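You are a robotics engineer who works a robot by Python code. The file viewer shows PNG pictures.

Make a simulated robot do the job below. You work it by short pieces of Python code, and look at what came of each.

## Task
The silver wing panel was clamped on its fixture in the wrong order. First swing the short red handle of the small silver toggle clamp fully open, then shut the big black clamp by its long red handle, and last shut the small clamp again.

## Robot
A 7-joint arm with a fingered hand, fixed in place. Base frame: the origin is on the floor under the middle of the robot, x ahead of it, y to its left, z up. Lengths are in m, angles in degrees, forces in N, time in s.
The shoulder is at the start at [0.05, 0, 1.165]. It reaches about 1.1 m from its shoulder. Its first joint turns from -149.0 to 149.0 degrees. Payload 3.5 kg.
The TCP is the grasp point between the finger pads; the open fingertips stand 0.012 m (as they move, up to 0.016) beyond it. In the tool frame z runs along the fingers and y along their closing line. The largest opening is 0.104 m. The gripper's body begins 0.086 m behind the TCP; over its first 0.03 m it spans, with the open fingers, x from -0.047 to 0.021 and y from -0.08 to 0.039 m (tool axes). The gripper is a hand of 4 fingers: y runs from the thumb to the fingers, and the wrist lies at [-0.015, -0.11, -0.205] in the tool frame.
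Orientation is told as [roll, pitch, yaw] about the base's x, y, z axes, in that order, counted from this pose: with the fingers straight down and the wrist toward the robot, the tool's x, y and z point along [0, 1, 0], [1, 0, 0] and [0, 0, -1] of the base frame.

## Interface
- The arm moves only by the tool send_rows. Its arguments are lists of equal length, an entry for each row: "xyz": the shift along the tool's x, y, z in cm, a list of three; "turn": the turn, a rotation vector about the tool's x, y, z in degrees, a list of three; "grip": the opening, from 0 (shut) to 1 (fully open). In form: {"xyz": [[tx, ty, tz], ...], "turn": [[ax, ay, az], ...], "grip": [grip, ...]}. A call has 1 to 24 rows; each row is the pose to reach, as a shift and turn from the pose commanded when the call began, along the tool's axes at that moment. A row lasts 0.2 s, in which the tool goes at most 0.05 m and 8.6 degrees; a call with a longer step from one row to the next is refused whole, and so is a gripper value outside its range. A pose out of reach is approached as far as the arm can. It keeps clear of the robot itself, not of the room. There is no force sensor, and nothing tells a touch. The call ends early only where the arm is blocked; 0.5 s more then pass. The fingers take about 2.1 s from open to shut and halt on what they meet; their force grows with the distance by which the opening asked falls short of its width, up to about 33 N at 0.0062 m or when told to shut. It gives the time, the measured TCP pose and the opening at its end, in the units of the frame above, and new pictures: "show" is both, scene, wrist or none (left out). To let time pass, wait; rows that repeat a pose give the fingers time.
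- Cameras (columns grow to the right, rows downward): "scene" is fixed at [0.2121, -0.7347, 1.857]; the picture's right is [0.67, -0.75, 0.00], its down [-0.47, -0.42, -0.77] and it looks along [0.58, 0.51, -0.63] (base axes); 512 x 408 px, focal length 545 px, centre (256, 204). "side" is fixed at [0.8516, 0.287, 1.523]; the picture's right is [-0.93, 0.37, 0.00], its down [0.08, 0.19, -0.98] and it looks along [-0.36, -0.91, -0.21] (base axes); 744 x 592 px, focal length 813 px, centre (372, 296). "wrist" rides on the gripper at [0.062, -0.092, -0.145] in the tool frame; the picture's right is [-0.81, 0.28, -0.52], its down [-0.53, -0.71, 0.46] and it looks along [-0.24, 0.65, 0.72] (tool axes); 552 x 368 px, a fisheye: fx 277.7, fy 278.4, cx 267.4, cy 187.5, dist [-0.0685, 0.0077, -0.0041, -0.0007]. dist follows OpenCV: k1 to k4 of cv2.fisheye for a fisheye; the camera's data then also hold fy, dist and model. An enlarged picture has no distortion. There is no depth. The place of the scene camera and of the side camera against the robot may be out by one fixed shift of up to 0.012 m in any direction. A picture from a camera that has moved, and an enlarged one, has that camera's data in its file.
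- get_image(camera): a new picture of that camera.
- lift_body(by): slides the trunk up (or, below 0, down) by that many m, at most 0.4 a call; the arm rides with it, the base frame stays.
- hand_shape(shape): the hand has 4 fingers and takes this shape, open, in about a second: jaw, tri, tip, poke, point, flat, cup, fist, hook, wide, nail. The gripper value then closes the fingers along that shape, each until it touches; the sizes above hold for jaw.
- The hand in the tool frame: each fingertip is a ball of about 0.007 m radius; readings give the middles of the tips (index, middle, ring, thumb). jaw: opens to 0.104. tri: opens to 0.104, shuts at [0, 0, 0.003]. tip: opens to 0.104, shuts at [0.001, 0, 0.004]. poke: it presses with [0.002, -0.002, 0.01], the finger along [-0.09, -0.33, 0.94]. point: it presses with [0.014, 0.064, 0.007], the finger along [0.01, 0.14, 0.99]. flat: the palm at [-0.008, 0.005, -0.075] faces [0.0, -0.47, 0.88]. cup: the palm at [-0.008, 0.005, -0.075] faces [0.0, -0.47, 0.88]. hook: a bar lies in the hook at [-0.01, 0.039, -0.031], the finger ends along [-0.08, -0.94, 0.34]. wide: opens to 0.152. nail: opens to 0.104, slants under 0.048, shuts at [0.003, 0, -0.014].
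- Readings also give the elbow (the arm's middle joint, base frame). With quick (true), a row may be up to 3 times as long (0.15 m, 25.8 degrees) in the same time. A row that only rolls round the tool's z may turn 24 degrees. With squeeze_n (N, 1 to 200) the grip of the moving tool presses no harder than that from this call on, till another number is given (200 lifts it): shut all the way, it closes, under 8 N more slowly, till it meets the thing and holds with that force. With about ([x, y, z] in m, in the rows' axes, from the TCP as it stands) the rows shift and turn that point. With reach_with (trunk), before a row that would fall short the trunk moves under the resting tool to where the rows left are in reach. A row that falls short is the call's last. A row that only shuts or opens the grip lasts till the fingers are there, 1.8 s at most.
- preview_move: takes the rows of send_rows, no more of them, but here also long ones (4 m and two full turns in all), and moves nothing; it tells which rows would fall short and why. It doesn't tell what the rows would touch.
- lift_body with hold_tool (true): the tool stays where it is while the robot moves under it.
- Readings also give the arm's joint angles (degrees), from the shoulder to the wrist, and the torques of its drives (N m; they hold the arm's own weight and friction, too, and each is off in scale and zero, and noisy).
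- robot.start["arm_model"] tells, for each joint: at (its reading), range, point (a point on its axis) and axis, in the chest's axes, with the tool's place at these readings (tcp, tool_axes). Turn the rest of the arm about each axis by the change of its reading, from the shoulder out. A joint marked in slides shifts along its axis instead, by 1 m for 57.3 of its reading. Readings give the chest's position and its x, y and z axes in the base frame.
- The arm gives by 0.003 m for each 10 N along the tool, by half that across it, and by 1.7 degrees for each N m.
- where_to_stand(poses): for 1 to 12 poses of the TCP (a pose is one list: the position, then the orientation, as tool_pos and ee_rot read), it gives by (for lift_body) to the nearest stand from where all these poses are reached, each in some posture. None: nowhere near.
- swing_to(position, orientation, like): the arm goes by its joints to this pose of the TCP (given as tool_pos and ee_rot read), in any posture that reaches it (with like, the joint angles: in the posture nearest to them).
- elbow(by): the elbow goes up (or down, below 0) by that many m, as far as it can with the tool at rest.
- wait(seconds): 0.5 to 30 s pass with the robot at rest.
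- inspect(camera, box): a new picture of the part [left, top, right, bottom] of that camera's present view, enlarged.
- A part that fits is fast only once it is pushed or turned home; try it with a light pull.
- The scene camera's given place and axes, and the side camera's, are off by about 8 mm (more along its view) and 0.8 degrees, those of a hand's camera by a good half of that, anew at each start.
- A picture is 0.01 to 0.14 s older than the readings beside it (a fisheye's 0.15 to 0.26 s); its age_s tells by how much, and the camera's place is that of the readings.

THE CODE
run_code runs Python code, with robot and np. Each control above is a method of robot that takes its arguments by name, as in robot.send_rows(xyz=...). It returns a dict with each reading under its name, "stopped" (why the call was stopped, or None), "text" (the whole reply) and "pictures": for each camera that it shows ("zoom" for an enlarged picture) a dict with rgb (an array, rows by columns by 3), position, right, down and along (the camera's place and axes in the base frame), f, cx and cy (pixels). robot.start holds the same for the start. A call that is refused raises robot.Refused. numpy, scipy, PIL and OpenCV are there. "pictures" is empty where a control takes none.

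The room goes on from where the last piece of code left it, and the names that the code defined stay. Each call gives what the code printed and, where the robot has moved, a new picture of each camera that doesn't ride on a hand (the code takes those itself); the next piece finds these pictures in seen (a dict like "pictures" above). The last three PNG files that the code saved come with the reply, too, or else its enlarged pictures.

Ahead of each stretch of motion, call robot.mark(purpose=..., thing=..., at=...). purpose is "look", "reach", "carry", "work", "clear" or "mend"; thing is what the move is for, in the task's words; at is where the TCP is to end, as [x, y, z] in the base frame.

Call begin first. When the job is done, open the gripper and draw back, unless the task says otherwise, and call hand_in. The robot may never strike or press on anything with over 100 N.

Request:
begin()

```text
The code runs in /workdir/runs/start0.
t: 0.0
tool_pos: [0.7503, -0.224, 1.5349]
ee_rot: [0.0, 0.0, -0.1]
grip_width: 0.1039
shape: jaw
fingertips: [[0.0052, 0.0582, 0.0028], [-0.0108, 0.0586, 0.0038], [-0.0285, 0.0597, -0.0007], [-0.0007, -0.0599, 0.002]]
joint angles: [22.0, 132.1, 13.1, 13.1, 13.1, -96.9, -16.3]
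joint torques: [0.43, 21.65, 24.14, 20.69, 0.29, 0.48, -0.24]
elbow: [0.5733, -0.211, 1.6722]
trunk travel left (down, up): [-0.65, 0.06]
chest position: [-0.001, -0.0006, 1.1643]
chest axes: [[1.0, -0.0004, 0.0003], [0.0004, 1.0, 0.0], [-0.0003, 0.0, 1.0]]
at 0 s; pictures: scene, side
```

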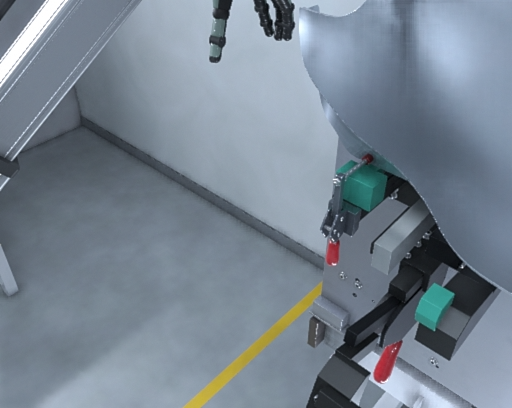

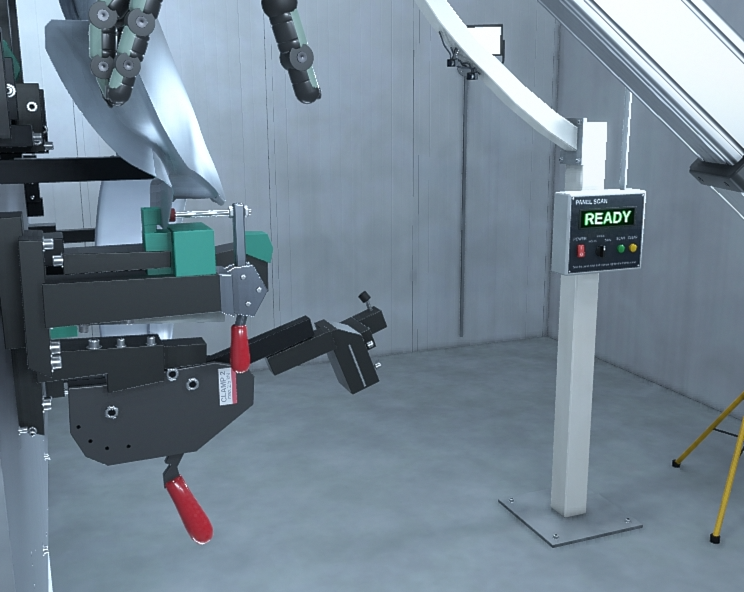

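```python
from PIL import Image
import json
print({k:v for k,v in robot.start.items() if k not in('pictures','text')})
for k,p in robot.start['pictures'].items():
    print(k,{a:b for a,b in p.items() if a!='rgb'})
def save(p,name,s=1):
    im=Image.fromarray(np.asarray(p['rgb']).astype(np.uint8))
    if s!=1: im=im.resize((im.width*s,im.height*s),Image.LANCZOS)
    im.save(name)
r=robot.inspect(camera='side',box=[140,180,320,400]); z1=r['pictures']['zoom']; print({a:b for a,b in z1.items() if a!='rgb'}, z1['rgb'].shape)
save(z1,'z1.png')
r=robot.inspect(camera='scene',box=[290,140,410,280]); z2=r['pictures']['zoom'];save(z2,'z2.png');print({a:b for a,b in z2.items() if a!='rgb'}, z2['rgb'].shape)
r=robot.get_image(camera='wrist'); w0=r['pictures']['wrist'];save(w0,'w0.png',2);print({a:b for a,b in w0.items() if a!='rgb'})
```

```text
{'stopped': None, 't': 0.0, 'tool_pos': [0.7503, -0.224, 1.5349], 'ee_rot': [0.0, 0.0, -0.1], 'grip_width': 0.1039, 'shape': 'jaw', 'fingertips': [[0.0052, 0.0582, 0.0028], [-0.0108, 0.0586, 0.0038], [-0.0285, 0.0597, -0.0007], [-0.0007, -0.0599, 0.002]], 'joint angles': [22.0, 132.1, 13.1, 13.1, 13.1, -96.9, -16.3], 'joint torques': [0.43, 21.65, 24.14, 20.69, 0.29, 0.48, -0.24], 'elbow': [0.5733, -0.211, 1.6722], 'trunk travel left (down, up)': [-0.65, 0.06], 'chest position': [-0.001, -0.0006, 1.1643], 'chest axes': [[1.0, -0.0004, 0.0003], [0.0004, 1.0, 0.0], [-0.0003, 0.0, 1.0]], 'arm_model': {'at': [22.05, 132.06, 13.12, 13.12, 13.14, -96.93, -16.28], 'range': [[-147.0, 147.0], [38.0, 138.0], [0.0, 14.0], [0.0, 14.0], [-164.0, 164.0], [-115.0, 115.0], [-172.0, 172.0]], 'point': [[0.0503, 0.0, -0.1294], [0.0503, 0.0, 0.0006], [0.4007, -0.1419, 0.3415], [0.5722, -0.2113, 0.5083], [0.5722, -0.2113, 0.5083], [0.641, -0.2392, 0.5753], [0.6801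, -0.2392, 0.5233]], 'axis': [[-0.0003, 0.0, -1.0], [-0.3754, -0.9269, 0.0001], [0.6884, -0.2787, 0.6697], [0.6884, -0.2787, 0.6697], [0.6884, -0.2787, 0.6697], [-0.2244, -0.9598, -0.1688], [0.6016, -0.0002, -0.7988]], 'slides': [False, False, True, True, False, False, False], 'tcp': [0.7514, -0.2243, 0.37], 'tool_axes': [[0.0005, 1.0, 0.0001], [1.0, -0.0005, -0.0003], [-0.0003, 0.0001, -1.0]]}}
scene {'position': array([ 0.2121, -0.7347,  1.857 ]), 'right': array([ 0.6659, -0.746 ,  0.    ]), 'down': array([-0.4735, -0.4227, -0.7728]), 'along': array([ 0.5765,  0.5146, -0.6347]), 'f': 545.4, 'cx': 256.0, 'cy': 204.0, 'age_s': 0.091}
wrist {'position': array([ 0.6598, -0.1611,  1.6795]), 'right': array([ 0.2748, -0.81  ,  0.5181]), 'down': array([-0.7121, -0.5334, -0.4565]), 'along': array([ 0.6461, -0.2434, -0.7234]), 'f': 277.7, 'cx': 267.4, 'cy': 187.5, 'fy': 278.4, 'dist': array([-0.0685,  0.0077, -0.0041, -0.0007]), 'model': 'fisheye', 'age_s': 0.193}
side {'position': array([0.8516, 0.287 , 1.523 ]), 'right': array([-0.9303,  0.3667,  0.    ]), 'down': array([ 0.0764,  0.1938, -0.9781]), 'along': array([-0.3587, -0.9099, -0.2084]), 'f': 813.3, 'cx': 372.0, 'cy': 296.0, 'age_s': 0.074}
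{'position': array([0.8516, 0.287 , 1.523 ]), 'right': array([-0.9303,  0.3667,  0.    ]), 'down': array([ 0.0764,  0.1938, -0.9781]), 'along': array([-0.3587, -0.9099, -0.2084]), 'f': 2188.4, 'cx': 754.1, 'cy': 312.1, 'age_s': 0.074} (592, 744, 3)
{'position': array([ 0.2121, -0.7347,  1.857 ]), 'right': array([ 0.6659, -0.746 ,  0.    ]), 'down': array([-0.4735, -0.4227, -0.7728]), 'along': array([ 0.5765,  0.5146, -0.6347]), 'f': 1589.6, 'cx': -17.9, 'cy': 186.5, 'age_s': 0.091} (408, 512, 3)
{'position': array([ 0.6598, -0.1611,  1.6795]), 'right': array([ 0.2748, -0.81  ,  0.5181]), 'down': array([-0.7121, -0.5334, -0.4565]), 'along': array([ 0.6461, -0.2434, -0.7234]), 'f': 277.7, 'cx': 267.4, 'cy': 187.5, 'fy': 278.4, 'dist': array([-0.0685,  0.0077, -0.0041, -0.0007]), 'model': 'fisheye', 'age_s': 0.193}
at 0 s; pictures: z1.png, z2.png, w0.png
```

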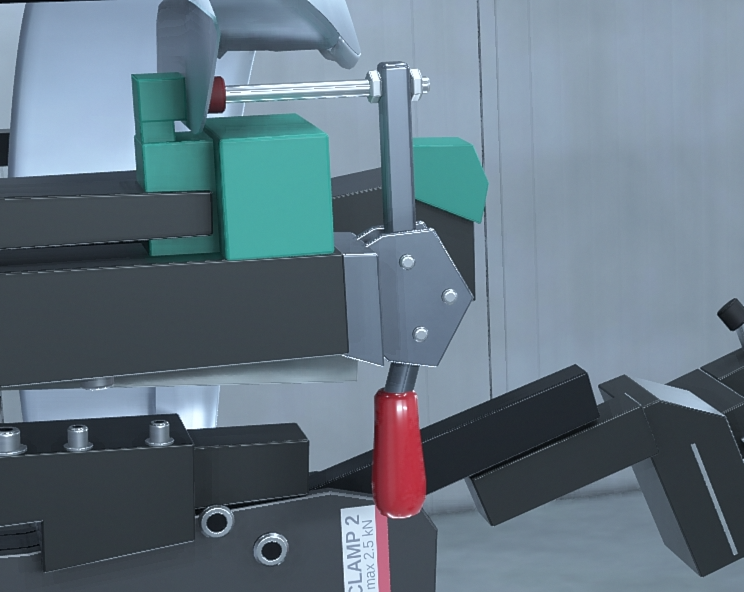

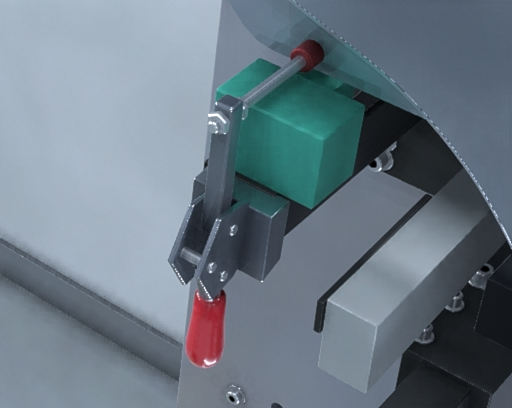

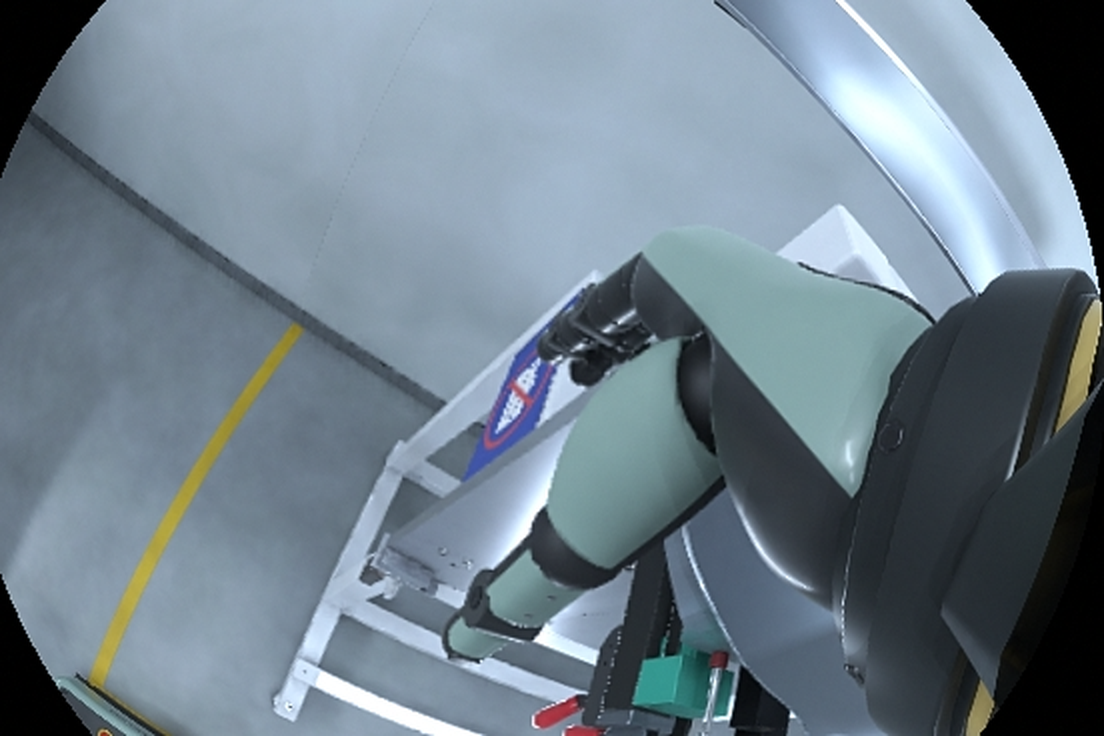

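```python
r=robot.inspect(camera='side',box=[40,280,400,566]); z3=r['pictures']['zoom']; save(z3,'z3.png',2)
r=robot.inspect(camera='scene',box=[300,240,512,408]); z4=r['pictures']['zoom'];save(z4,'z4.png',2)
r=robot.inspect(camera='side',box=[180,255,310,385]); z5=r['pictures']['zoom'];save(z5,'z5.png')
```

```text
at 0 s; pictures: z3.png, z4.png, z5.png
```

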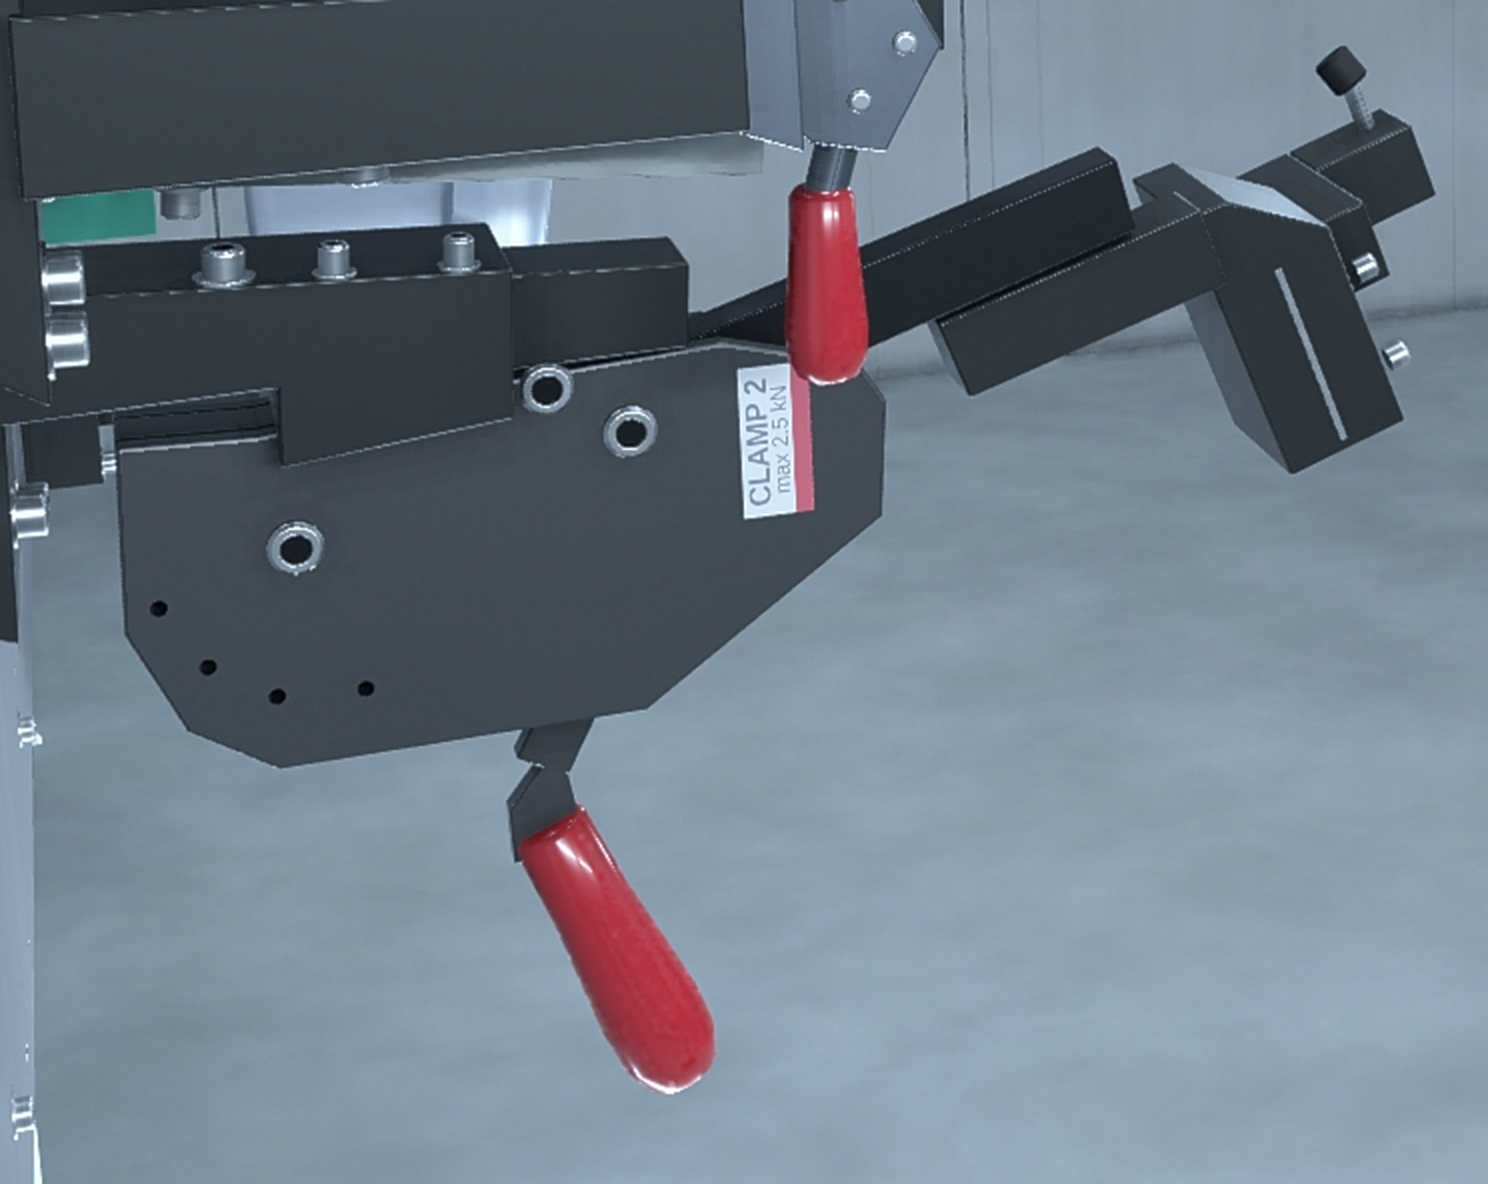

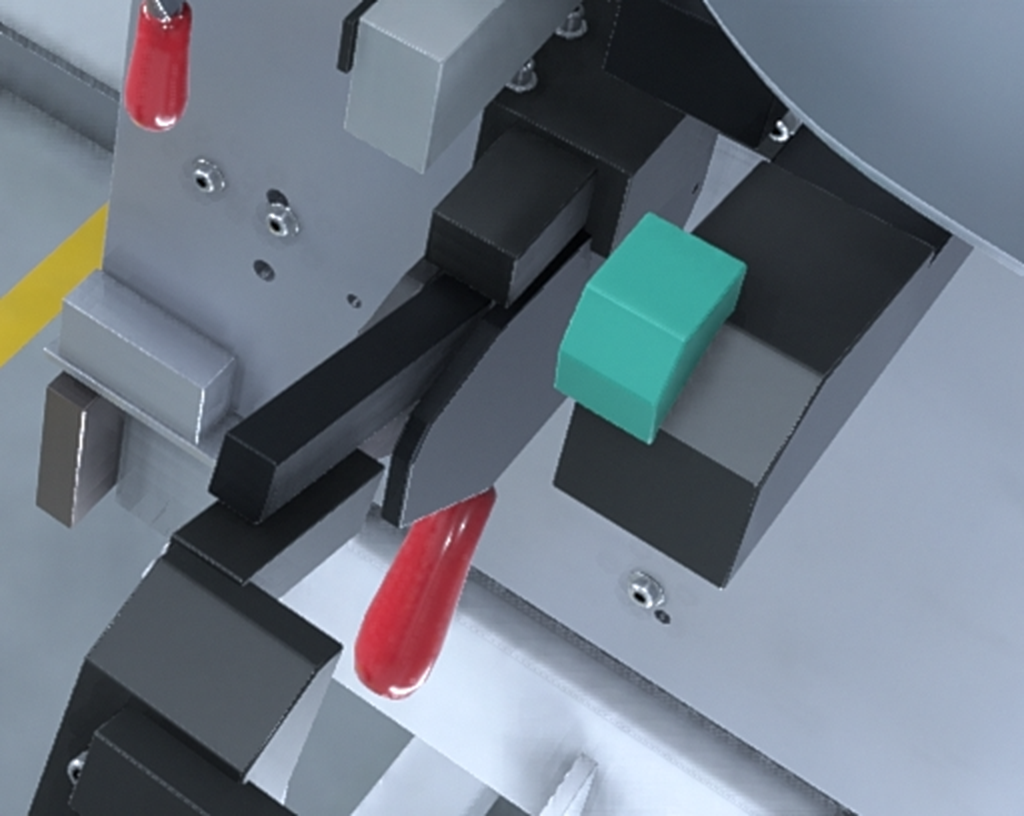

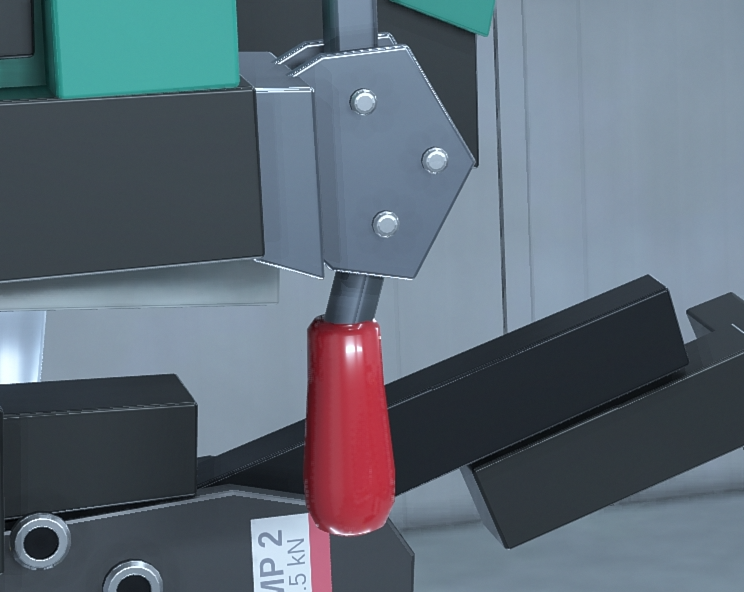

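```python
from scipy.spatial.transform import Rotation as Rot
def ray(p,u,v):
    d=np.array(p['along'])+np.array(p['right'])*(u-p['cx'])/p['f']+np.array(p['down'])*(v-p['cy'])/p.get('fy',p['f'])
    return np.array(p['position'],float),d/np.linalg.norm(d)
def tri(*rays):
    A=np.zeros((3,3));b=np.zeros(3)
    for o,d in rays:
        M=np.eye(3)-np.outer(d,d);A+=M;b+=M@o
    X=np.linalg.solve(A,b)
    return X.round(4),[round(float(np.linalg.norm(np.cross(X-o,d))),4) for o,d in rays]
def proj(p,X):
    d=np.array(X)-p['position']; z=d@p['along']
    return np.array([p['cx']+p['f']*(d@p['right'])/z,p['cy']+p.get('fy',p['f'])*(d@p['down'])/z])
R0=np.array([[0,1,0],[1,0,0],[0,0,-1]],float).T
def Rof(e): return Rot.from_euler('xyz',e,degrees=True).as_matrix()@R0
S=robot.start['pictures']['scene'];D=robot.start['pictures']['side']
P=np.array(robot.start['tool_pos']);R=Rof(robot.start['ee_rot'])
for t in robot.start['fingertips']:
    X=P+R@np.array(t);print(X.round(4),proj(S,X).round(1),proj(D,X).round(1))
print('small tip',tri(ray(z1,400,505),ray(z2,205,357)))
print('small neck',tri(ray(z1,397,393),ray(z2,210,295)))
print('small armtop',tri(ray(z1,394,65),ray(z2,229,101)))
print('pad',tri(ray(z1,216,95),ray(z2,308,54)))
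print('big tip',tri(ray(z3,670/2,1060/2),ray(z4,392/2,670/2)))
r=robot.inspect(camera='side',box=[60,0,340,130]); z6=r['pictures']['zoom'];save(z6,'z6.png',2)
r=robot.inspect(camera='scene',box=[190,0,310,80]); z7=r['pictures']['zoom'];save(z7,'z7.png',2)
r=robot.inspect(camera='scene',box=[305,195,375,270]); z8=r['pictures']['zoom'];save(z8,'z8.png',2)
for t in robot.start['fingertips']:
    X=P+R@np.array(t);print(X.round(4),2*proj(z7,X).round(1),2*proj(z6,X).round(1))
```

```text
[ 0.8085 -0.2189  1.5321] [264.3  37.2] [122.4 106.8]
[ 0.8089 -0.2349  1.5311] [272.6  40.7] [119.5 109. ]
[ 0.81   -0.2526  1.5356] [282.3  40.7] [114.9 102. ]
[ 0.6904 -0.2246  1.5329] [210.5  63.5] [313.3 107. ]
small tip (array([ 0.6961, -0.4493,  1.2954]), [0.0004, 0.0004])
small neck (array([ 0.696 , -0.4479,  1.3365]), [0.0003, 0.0003])
small armtop (array([ 0.6938, -0.4465,  1.4511]), [0.0007, 0.0007])
pad (array([ 0.7537, -0.448 ,  1.4442]), [0.0019, 0.0019])
big tip (array([ 0.7245, -0.5494,  1.0757]), [0.0006, 0.0006])
[ 0.8085 -0.2189  1.5321] [633.8 317.6] [331.8 567.6]
[ 0.8089 -0.2349  1.5311] [704.6 347. ] [316.4 579.2]
[ 0.81   -0.2526  1.5356] [788.  347.6] [291.6 541.8]
[ 0.6904 -0.2246  1.5329] [175.  541.8] [1346.   568.6]
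at 0 s; pictures: z6.png, z7.png, z8.png
```

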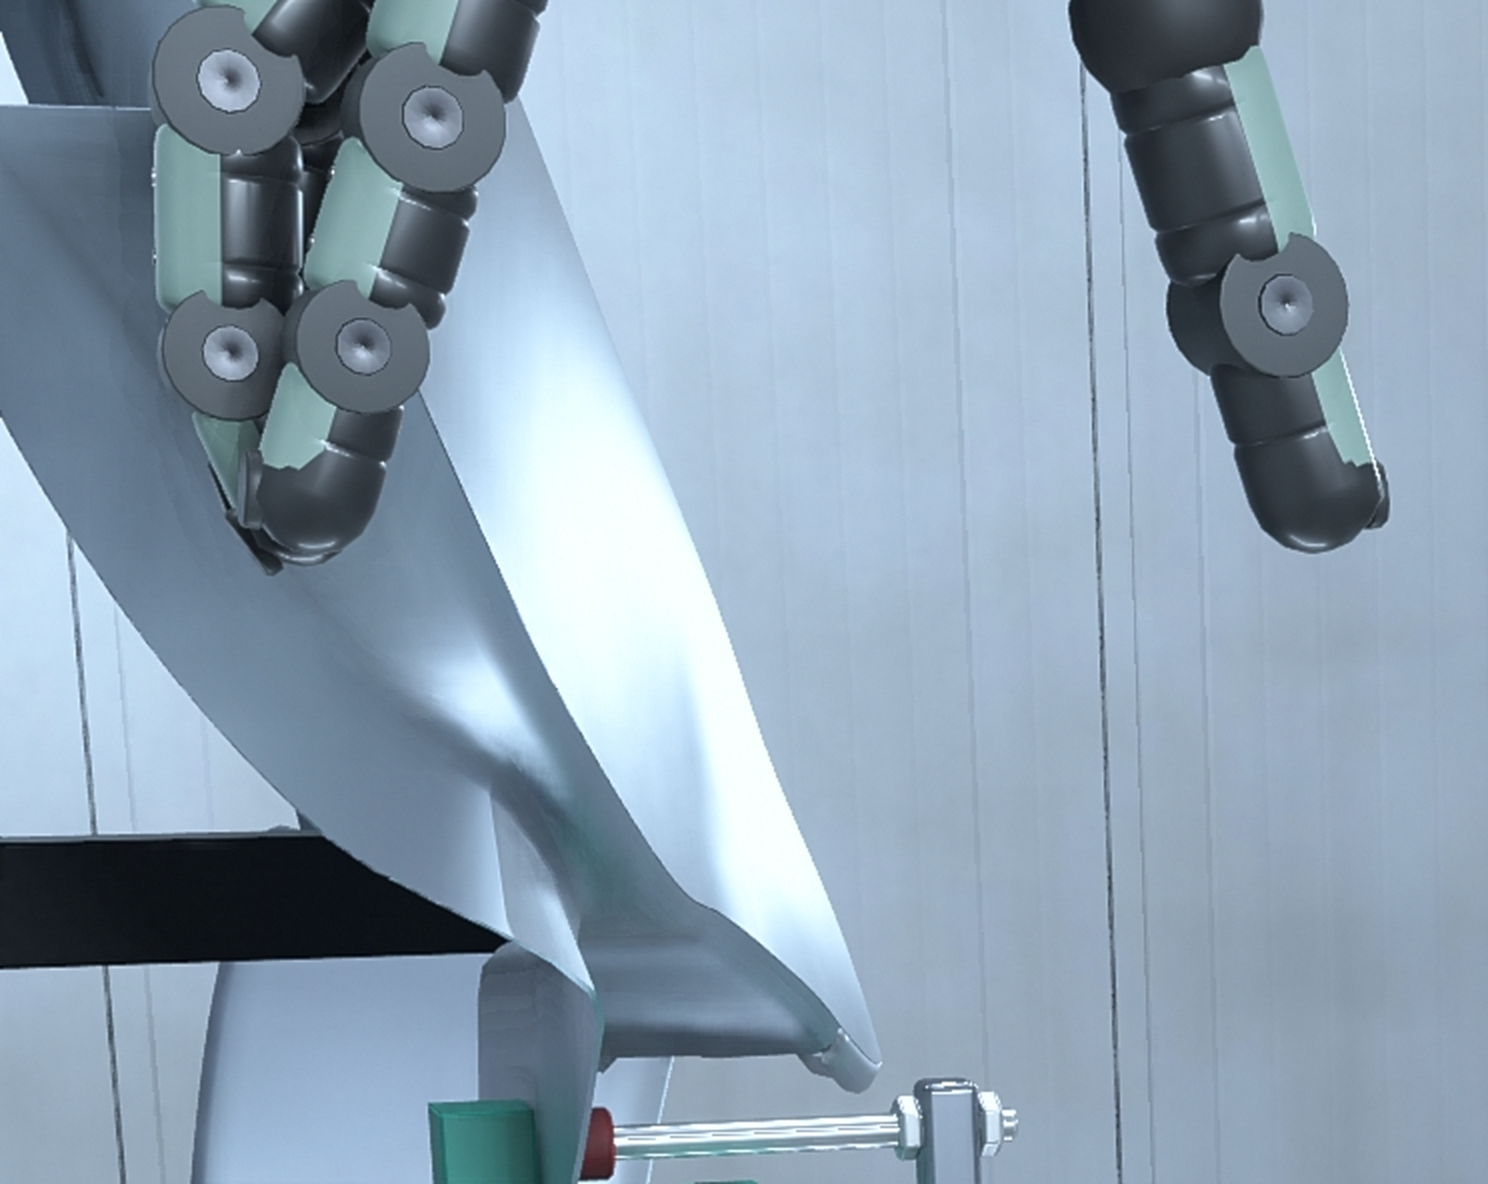

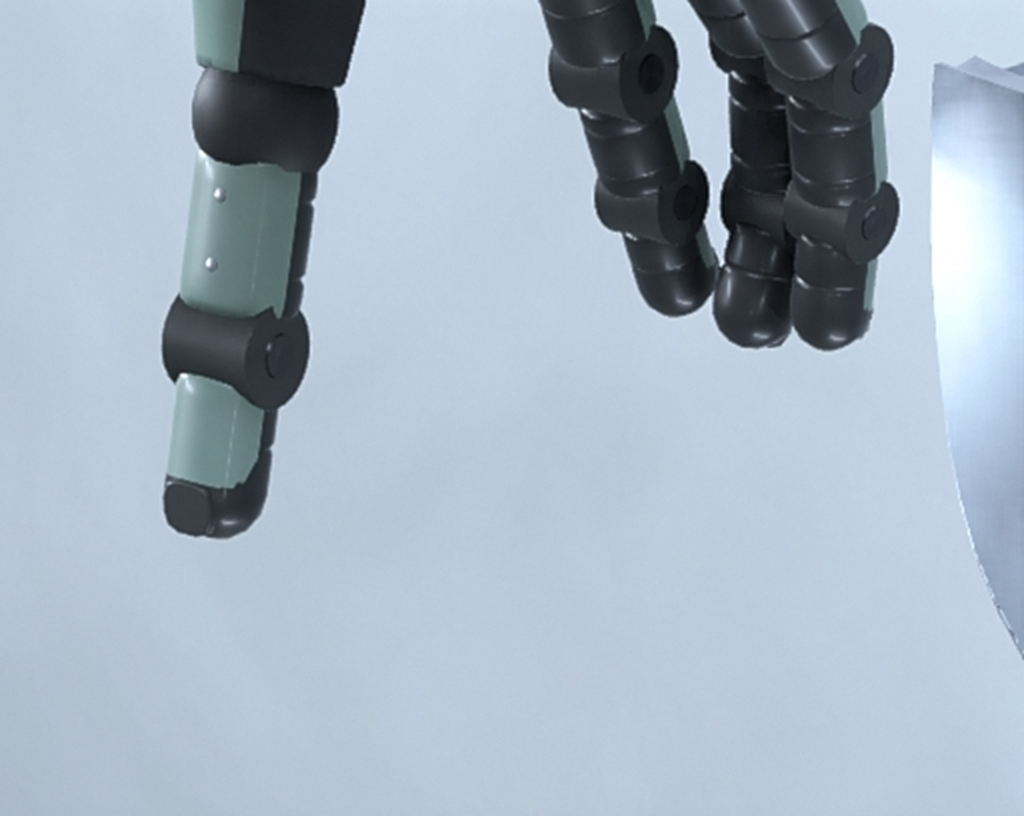

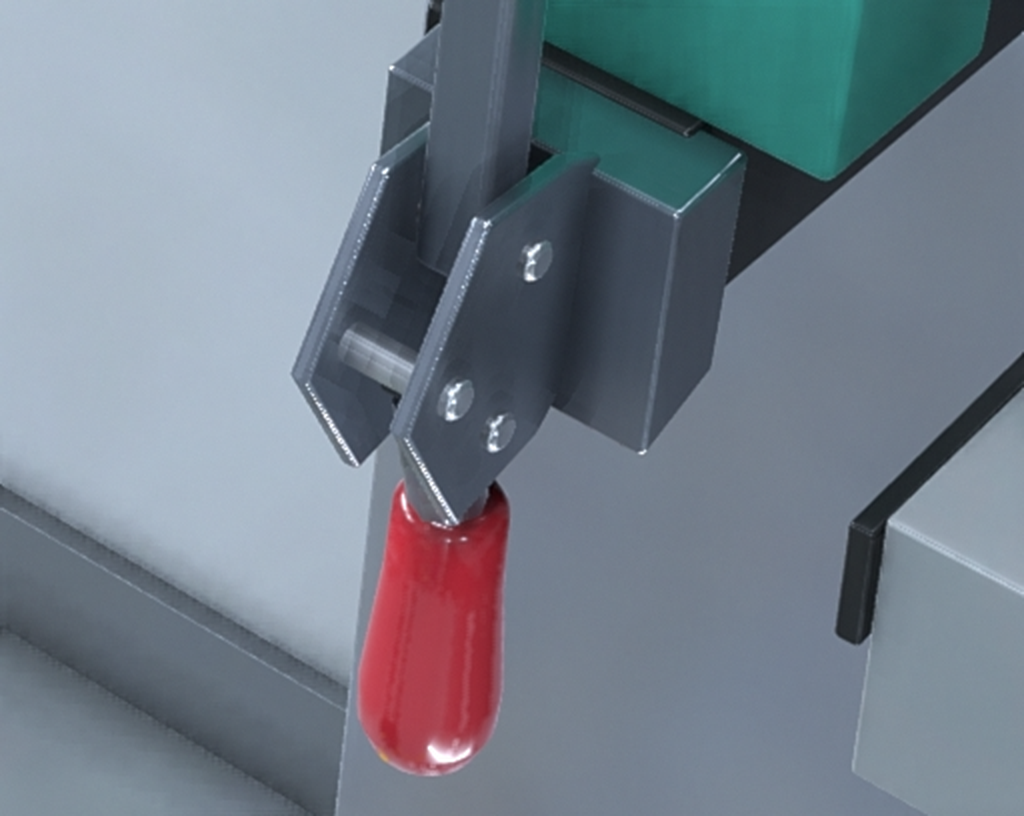

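```python
from scipy.optimize import least_squares
def tofull(p,base,u,v,s=1):
    # zoom pixel (in an s-times saved picture) -> normalised image coordinates
    return np.array([(u/s-p['cx'])/p['f'],(v/s-p['cy'])/p['f']])
def N(p,u,v,s=1): return np.array([(u/s-p['cx'])/p['f'],(v/s-p['cy'])/p['f']])
cam0={'S':S,'D':D}
def camM(c):
    M=np.array([cam0[c]['right'],cam0[c]['down'],cam0[c]['along']]).T
    u,s,vt=np.linalg.svd(M);return u@vt
tips=[P+R@np.array(t) for t in robot.start['fingertips']]
known=[('S',tips[3],N(z7,222,495,2)),('S',tips[0],N(z7,675,278,2)),('S',tips[1],N(z7,753,308,2)),('S',tips[2],N(z7,830,310,2)),
       ('D',tips[3],N(z6,1305,487,2)),('D',tips[0],N(z6,316,492,2))]
pairs={'bar_tl':(N(z4,226,432,2),N(z3,1114,160,2)),'bar_tr':(N(z4,276,460,2),N(z3,1098,148,2)),'bar_bl':(N(z4,210,492,2),N(z3,1135,232,2)),
 'stop_tl':(N(z4,433,210,2),N(z3,688,264,2)),'stop_tr':(N(z4,514,260,2),N(z3,668,237,2)),
 'blk_l':(N(z4,87,660,2),N(z3,1330,228,2)),
 'sm_apexL':(N(z8,295,375,2),N(z5,475,163)),'sm_botL':(N(z8,352,463,2),N(z5,414,278)),'sm_topL':(N(z8,374,165,2),N(z5,407,46)),
 'green_fl':(N(z2,216,90),N(z1,329,137)),'green_fr':(N(z2,318,143),N(z1,297,114)),
 'armtop':(N(z2,229,101),N(z1,394,65))}
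cal={'S':np.zeros(6),'D':np.zeros(6)}
def cpose(c,x=None):
    x=cal[c] if x is None else x
    return np.array(cam0[c]['position'])+x[:3],Rot.from_rotvec(x[3:]).as_matrix()@camM(c)
def nray(c,n,x=None):
    o,M=cpose(c,x);d=M@np.array([n[0],n[1],1]);return o,d/np.linalg.norm(d)
def nproj(c,X,x=None):
    o,M=cpose(c,x);q=M.T@(np.array(X)-o);return q[:2]/q[2]
vlines=[]
def fit():
    def res(x):
        xs={'S':x[:6],'D':x[6:12]};sh=x[12:15];r=list(sh/0.007)
        for c in 'SD':
            r+=list((xs[c][:3]-sh)/0.006)+list(xs[c][3:]/np.radians(0.55))
        for c,X,n in known:
            o,_=cpose(c,xs[c]);r+=list((nproj(c,X,xs[c])-n)*np.linalg.norm(X-o)/0.001)
        for k,(a,b) in pairs.items():
            o1,d1=nray('S',a,xs['S']);o2,d2=nray('D',b,xs['D']);n=np.cross(d1,d2);r.append((o1-o2)@n/np.linalg.norm(n)/0.001)
        for c,a,b,sg in vlines:
            _,d1=nray(c,a,xs[c]);_,d2=nray(c,b,xs[c]);n=np.cross(d1,d2);r.append(n[2]/np.linalg.norm(n)/np.radians(sg))
        return np.array(r)
    s=least_squares(res,np.zeros(15),loss='soft_l1',f_scale=2);cal['S']=s.x[:6];cal['D']=s.x[6:12]
    print({c:(cal[c][:3].round(4),np.degrees(cal[c][3:]).round(2)) for c in 'SD'});print(s.fun[15:].round(1))
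def T(a,b): return tri(nray('S',a),nray('D',b))
def onY(c,n,y):
    o,d=nray(c,n);return (o+d*(y-o[1])/d[1]).round(4)
fit()
for k,(a,b) in pairs.items(): print(k,T(a,b))
print('small tip',T(N(z8,430,705,2),N(z5,350,492)))
print('small neck',T(N(z8,452,508,2),N(z5,346,320)))
print('big tip',T(N(z4,395,658,2),N(z3,665,1040,2)))
print('pad',T(N(z2,308,54),N(z1,216,95)))
r=robot.inspect(camera='scene',box=[290,330,400,408]); z9=r['pictures']['zoom'];save(z9,'z9.png',2)
r=robot.inspect(camera='side',box=[260,280,400,400]); z10=r['pictures']['zoom'];save(z10,'z10.png')
r=robot.inspect(camera='side',box=[120,430,250,555]); z11=r['pictures']['zoom'];save(z11,'z11.png')
```

```text
{'S': (array([-0.0071,  0.0021, -0.0051]), array([-0.16, -0.09,  0.17])), 'D': (array([-0.0008,  0.0078, -0.0069]), array([ 0.16, -0.31, -0.03]))}
[-0.1  0.3  0.6 -0.  -0.7 -0.1  0.5 -0.4  1.4  0.7 -0.7 -0.2  0.6 -0.4
 -0.5 -0.4  0.8  0.3 -0.2 -0.4 -0.2 -0.7  1.9 -1.1]
bar_tl (array([ 0.5977, -0.534 ,  1.303 ]), [0.0003, 0.0003])
bar_tr (array([ 0.5981, -0.5485,  1.3033]), [0.0002, 0.0002])
bar_bl (array([ 0.5926, -0.5346,  1.2829]), [0.0002, 0.0002])
stop_tl (array([ 0.7123, -0.5279,  1.2885]), [0.0002, 0.0002])
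stop_tr (array([ 0.7121, -0.5548,  1.2884]), [0.0004, 0.0004])
blk_l (array([ 0.535 , -0.5389,  1.2769]), [0.0002, 0.0002])
sm_apexL (array([ 0.669 , -0.4336,  1.3595]), [0.0001, 0.0001])
sm_botL (array([ 0.6823, -0.4349,  1.3362]), [0.0002, 0.0002])
sm_topL (array([ 0.6823, -0.4332,  1.3849]), [0.0001, 0.0001])
green_fl (array([ 0.7198, -0.4166,  1.4209]), [0.0004, 0.0004])
green_fr (array([ 0.7192, -0.4731,  1.421 ]), [0.0009, 0.0009])
armtop (array([ 0.6924, -0.4405,  1.4411]), [0.0006, 0.0006])
small tip (array([ 0.6952, -0.4435,  1.2892]), [0.0002, 0.0002])
small neck (array([ 0.6943, -0.4436,  1.326 ]), [0.0005, 0.0005])
big tip (array([ 0.7252, -0.5458,  1.0686]), [0.0003, 0.0003])
pad (array([ 0.7527, -0.4421,  1.4345]), [0.0018, 0.0018])
at 0 s; pictures: z9.png, z10.png, z11.png
```

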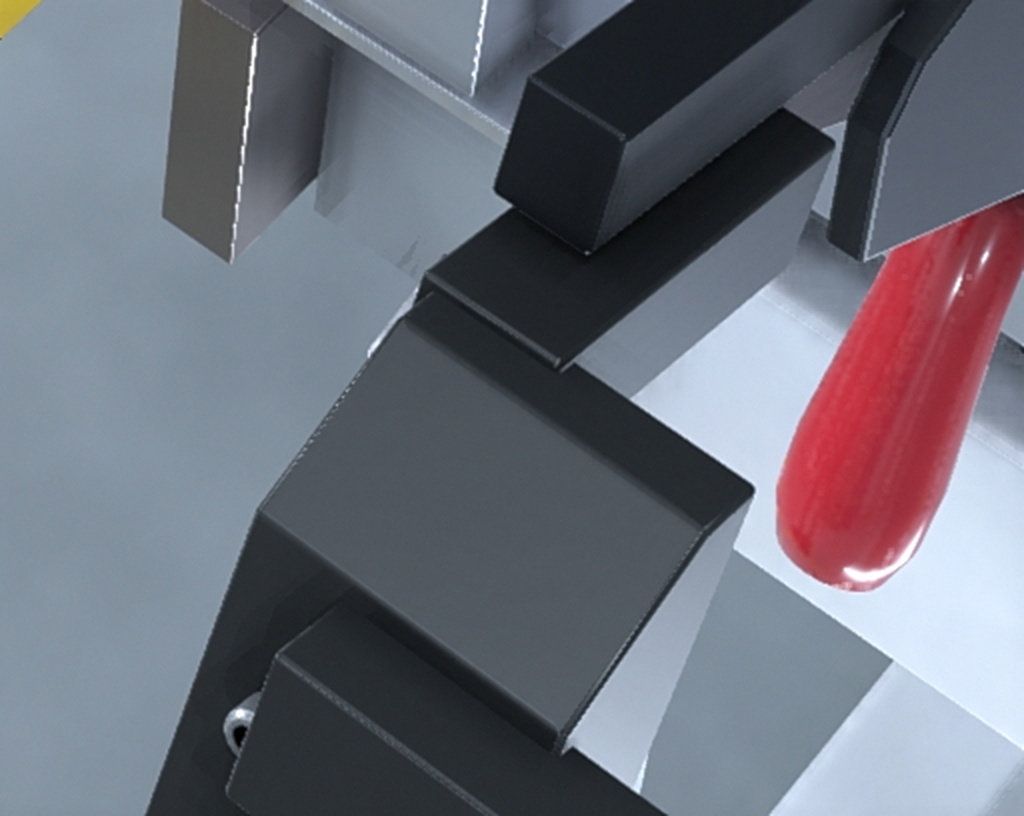

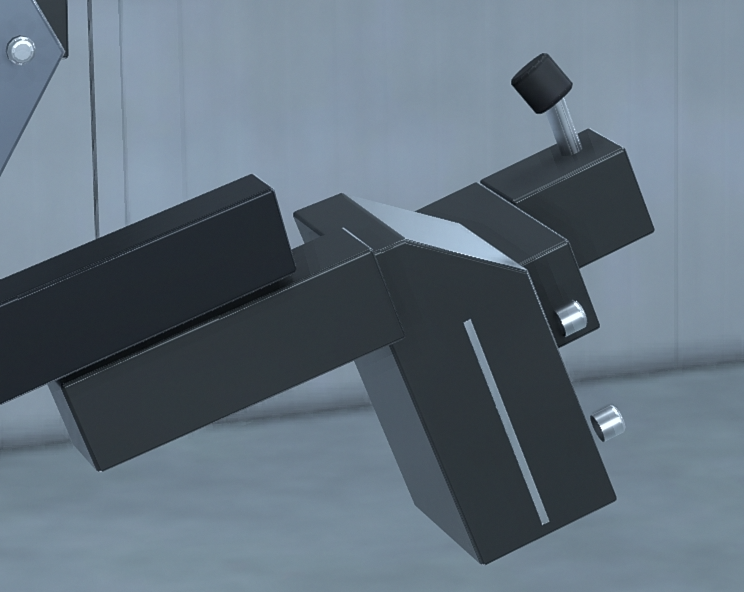

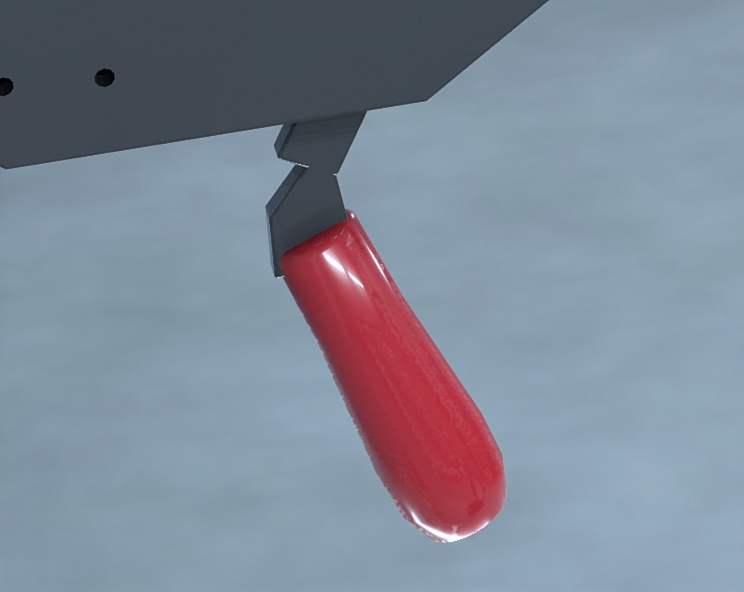

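```python
print('small rivets (near face y=-0.432)')
for n,uv in dict(up=(363,101),mid=(434,160),low=(385,224)).items(): print(n,onY('D',N(z5,*uv),-0.4325))
for n,uv in dict(up=(539,261),mid=(458,400),low=(500,433)).items(): print(n,'far',onY('S',N(z8,*uv,2),-0.4545))
for n,uv in dict(tip=(350,535),bl=(305,492),br=(396,492),nl=(308,325),nr=(381,325),stem_top=(358,275),stem_bot=(350,320)).items(): print(n,onY('D',N(z5,*uv),-0.4435))
print('nut end',onY('D',N(z1,431,85),-0.4425))
print('big plate')
for n,uv in dict(b1=(297,547),b2=(547,388),b3=(630,430),c1=(720,345),c2=(885,400),c3=(882,515),c4=(650,708),c5=(280,767),c6=(122,452),h1=(158,608),h4=(365,688)).items(): print(n,onY('D',N(z3,*uv,2),-0.529))
for n,uv in dict(tip=(460,541),bulge=(440,470),bl=(385,490),br=(502,445),neck=(318,245),nl=(280,262),nr=(355,212),st=(325,120),st2=(310,165)).items(): print(n,onY('D',N(z11,*uv),-0.544))
print('block')
for n,uv in dict(a=(484,563),b=(617,498),c=(528,270),d=(100,470),e=(404,335)).items(): print(n,onY('D',N(z10,*uv),-0.535))
print(T(N(z9,752,488,2),N(z10,294,213)),T(N(z9,705,530,2),N(z10,343,194)),T(N(z9,262,510,2),N(z10,528,270)),T(N(z9,425,277,2),N(z10,372,250)))
print('plate far corner',onY('S',N(z4,402,527,2),-0.555),onY('S',N(z4,410,465,2),-0.555))
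for n,uv in dict(a=(362,20),b=(442,62),c=(424,172),d=(346,125)).items(): 
    o,d=nray('S',N(z4,*uv,2)); print(n,[(o+d*(x-o[0])/d[0]).round(3) for x in (0.68,0.70,0.72)])
print(onY('D',N(z5,277,302),-0.51),onY('D',N(z5,277,302),-0.53))
print('fixture plate',[onY('D',N(D,47,v),-0.40) for v in (450,590)],[onY('D',N(D,47,v),-0.44) for v in (450,590)])
```

```text
small rivets (near face y=-0.432)
up [ 0.6919 -0.4325  1.3743]
mid [ 0.6777 -0.4325  1.361 ]
low [ 0.6883 -0.4325  1.3485]
up far [ 0.6882 -0.4545  1.3781]
mid far [ 0.6734 -0.4545  1.3652]
low far [ 0.6845 -0.4545  1.3522]
tip [ 0.6957 -0.4435  1.2799]
bl [ 0.7048 -0.4435  1.2904]
br [ 0.6856 -0.4435  1.2882]
nl [ 0.7027 -0.4435  1.3261]
nr [ 0.6875 -0.4435  1.3246]
stem_top [ 0.6919 -0.4435  1.3357]
stem_bot [ 0.6939 -0.4435  1.3263]
nut end [ 0.679  -0.4425  1.4331]
big plate
b1 [ 0.8105 -0.529   1.2266]
b2 [ 0.7484 -0.529   1.2598]
b3 [ 0.7285 -0.529   1.2463]
c1 [ 0.7049 -0.529   1.266 ]
c2 [ 0.6629 -0.529   1.2462]
c3 [ 0.6648 -0.529   1.215 ]
c4 [ 0.7272 -0.529   1.171 ]
c5 [ 0.8185 -0.529   1.17  ]
c6 [ 0.8486 -0.529   1.256 ]
h1 [ 0.8436 -0.529   1.2156]
h4 [ 0.797  -0.529   1.1875]
tip [ 0.7235 -0.544   1.0536]
bulge [ 0.7272 -0.544   1.0726]
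bl [ 0.7401 -0.544   1.0701]
br [ 0.7126 -0.544   1.0761]
neck [ 0.7519 -0.544   1.1337]
nl [ 0.7606 -0.544   1.131 ]
nr [ 0.7432 -0.544   1.1403]
st [ 0.7487 -0.544   1.1637]
st2 [ 0.7526 -0.544   1.1534]
block
a [ 0.5482 -0.535   1.2094]
b [ 0.515 -0.535  1.221]
c [ 0.5368 -0.535   1.2783]
d [ 0.6385 -0.535   1.2429]
e [ 0.567  -0.535   1.2662]
(array([ 0.5765, -0.5855,  1.2837]), [0.0002, 0.0002]) (array([ 0.5646, -0.5853,  1.2874]), [0.0001, 0.0001]) (array([ 0.5354, -0.5386,  1.2773]), [0.0001, 0.0001]) (array([ 0.5734, -0.5365,  1.2861]), [0.0004, 0.0004])
plate far corner [ 0.6771 -0.555   1.1999] [ 0.6715 -0.555   1.235 ]
a [array([ 0.68 , -0.51 ,  1.375]), array([ 0.7  , -0.501,  1.355]), array([ 0.72 , -0.492,  1.335])]
b [array([ 0.68 , -0.534,  1.376]), array([ 0.7  , -0.526,  1.356]), array([ 0.72 , -0.518,  1.336])]
c [array([ 0.68 , -0.536,  1.336]), array([ 0.7  , -0.528,  1.314]), array([ 0.72 , -0.52 ,  1.293])]
d [array([ 0.68 , -0.512,  1.337]), array([ 0.7  , -0.502,  1.315]), array([ 0.72 , -0.493,  1.294])]
[ 0.6961 -0.51    1.3149] [ 0.6923 -0.53    1.3099]
fixture plate [array([ 0.8707, -0.4   ,  1.2459]), array([ 0.8813, -0.4   ,  1.118 ])] [array([ 0.8718, -0.44  ,  1.2304]), array([ 0.8831, -0.44  ,  1.0951])]
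at 0 s; pictures: none, as the robot has not moved
```

```python
AM=robot.start['arm_model'];q0=np.array(AM['at']);rng=np.array(AM['range'])
chest=np.array(robot.start['chest position'])
def fk(q,full=False):
    Rm=np.eye(3);t=np.zeros(3);pts=[]
    for i in range(7):
        a=np.array(AM['axis'][i]);p=np.array(AM['point'][i]);d=q[i]-q0[i]
        pts.append(Rm@p+t+chest)
        if AM['slides'][i]: t=t+Rm@(a*d/57.3)
        else:
            Ri=Rot.from_rotvec(a*np.radians(d)).as_matrix();t=t+Rm@(p-Ri@p);Rm=Rm@Ri
    out=(Rm@np.array(AM['tcp'])+t+chest,Rm@np.array(AM['tool_axes']).T)
    return out+(pts,) if full else out
def ik(p,Rt,qi):
    def ex(x): return np.array([x[0],x[1],x[2],x[2],x[3],x[4],x[5]])
    def res(x):
        a,b=fk(ex(x));return np.r_[(a-p)*100,Rot.from_matrix(b@Rt.T).as_rotvec()*20]
    s=least_squares(res,[qi[0],qi[1],qi[2],qi[4],qi[5],qi[6]],method='lm');return ex(s.x),np.abs(s.fun).max()
def Ry(d): return Rot.from_euler('y',d,degrees=True).as_matrix()
def Rl(ax,d): return Rot.from_euler(ax,d,degrees=True).as_matrix()
def eul(Rm): return Rot.from_matrix(Rm@R0.T).as_euler('xyz',degrees=True)
piv_s=np.array([0.6883,-0.443,1.3485])
def small_R(beta,tilt,gam=0):
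    Rb=np.array([[-1,0,0],[0,-1,0],[0,0,1.]]).T   # end-on from below, thumb on the left
    return Ry(tilt)@Rl('z',gam)@Rl('x',beta)@Rb
def arc(piv,p,Rm,th,thr=None): return piv+Ry(th)@(p-piv),Ry(th if thr is None else thr)@Rm
from scipy.spatial.transform import Slerp
g_s=np.array([0.695,-0.443,1.296])
np.set_printoptions(suppress=True,linewidth=150)
for beta,tilt,gam in [(0,15,0),(20,15,0),(20,10,15),(20,15,-15)]:
    Rg=small_R(beta,tilt,gam);print(beta,tilt,gam,Rg.T.round(2).tolist())
    q=q0.copy();sl=Slerp([0,1],Rot.from_matrix([R,Rg]))
    for s in np.linspace(0,1,21):
        q,e=ik(P+(g_s-P)*s,sl(s).as_matrix(),q)
        if round(s*20)%4==0: print('  app',q.round(0),round(e,3))
    for th in range(0,111,5):
        q,e=ik(*arc(piv_s,g_s,Rg,th),q)
        if th%20==10: print('  ',th,q.round(0),round(e,3))
```

```text
0 15 0 [[-0.97, 0.0, 0.26], [0.0, -1.0, 0.0], [0.26, 0.0, 0.97]]
  app [ 22. 132.  13.  13.  13. -97. -16.] 0.0
  app [ 34. 126.  10.  10.  44. -77. -12.] 0.0
  app [ 41. 114.   8.   8.  78. -57. -19.] 0.0
  app [ 41. 100.   7.   7. 124. -48. -43.] 0.0
  app [ 36.  89.   7.   7. 171. -54. -64.] 0.0
  app [ 29.  84.   8.   8. 208. -67. -71.] 0.0
   10 [ 31.  85.   7.   7. 204. -58. -74.] 0.0
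   30 [ 34.  88.   5.   5. 197. -38. -79.] 0.0
   50 [ 38.  95.   4.   4. 186. -15. -81.] 0.0
   70 [  40.  104.    4.    4.  199.   10. -105.] 0.0
   90 [  41.  113.    4.    4.  185.   35. -104.] 0.0
   110 [  39.  120.    6.    6.  176.   57. -109.] 0.0
20 15 0 [[-0.97, 0.0, 0.26], [-0.09, -0.94, -0.33], [0.24, -0.34, 0.91]]
  app [ 22. 132.  13.  13.  13. -97. -16.] 0.0
  app [  16.  128.   14.   14.  -14. -108.  -38.] 0.0
  app [  12.  120.   13.   13.  -44. -109.  -61.] 0.0
  app [ 11. 110.  12.  12. -72. -99. -79.] 0.0
  app [ 14.  99.  10.  10. -97. -82. -89.] 0.0
  app [  23.   88.    8.    8. -127.  -64.  -87.] 0.0
   10 [  25.   89.    7.    7. -127.  -57.  -95.] 0.0
   30 [  27.   91.    5.    5. -123.  -43. -116.] 0.0
   50 [  30.   97.    4.    4. -105.  -30. -149.] 0.0
   70 [  31.  104.    4.    4.  -68.  -28. -202.] 0.0
   90 [  32.  112.    4.    4.  -43.  -39. -242.] 0.0
   110 [  31.  117.    5.    5.  -37.  -55. -266.] 0.0
20 10 15 [[-0.95, -0.26, 0.17], [0.18, -0.91, -0.38], [0.25, -0.33, 0.91]]
  app [ 22. 132.  13.  13.  13. -97. -16.] 0.0
  app [  16.  128.   13.   13.  -15. -104.  -38.] 0.0
  app [  12.  121.   13.   13.  -44. -101.  -60.] 0.0
  app [ 11. 111.  11.  11. -69. -88. -75.] 0.0
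  app [ 15. 100.   9.   9. -95. -70. -81.] 0.0
  app [  25.   89.    7.    7. -130.  -53.  -73.] 0.0
   10 [  26.   90.    6.    6. -128.  -45.  -82.] 0.0
   30 [  29.   94.    5.    5. -116.  -31. -110.] 0.0
   50 [  31.  100.    4.    4.  -79.  -24. -161.] 0.0
   70 [  32.  108.    4.    4.  -44.  -33. -211.] 0.0
   90 [  32.  114.    5.    5.  -34.  -50. -238.] 0.0
   110 [  30.  119.    6.    6.  -35.  -66. -255.] 0.0
20 15 -15 [[-0.93, 0.26, 0.25], [-0.32, -0.91, -0.27], [0.16, -0.33, 0.93]]
  app [ 22. 132.  13.  13.  13. -97. -16.] 0.0
  app [  17.  127.   14.   14.  -13. -112.  -36.] 0.0
  app [  13.  120.   14.   14.  -44. -116.  -60.] 0.0
  app [  12.  109.   13.   13.  -74. -109.  -80.] 0.0
  app [  15.   98.   11.   11. -100.  -95.  -93.] 0.0
  app [  23.   87.    9.    9. -127.  -77.  -95.] 0.0
   10 [  24.   87.    8.    8. -130.  -71. -102.] 0.0
   30 [  27.   88.    6.    6. -132.  -56. -116.] 0.0
   50 [  30.   93.    5.    5. -128.  -40. -136.] 0.0
   70 [  32.   99.    4.    4. -106.  -25. -173.] 0.0
   90 [  33.  108.    4.    4.  -59.  -25. -236.] 0.0
   110 [  33.  115.    5.    5.  -36.  -39. -275.] 0.0
at 0 s; pictures: none, as the robot has not moved
```

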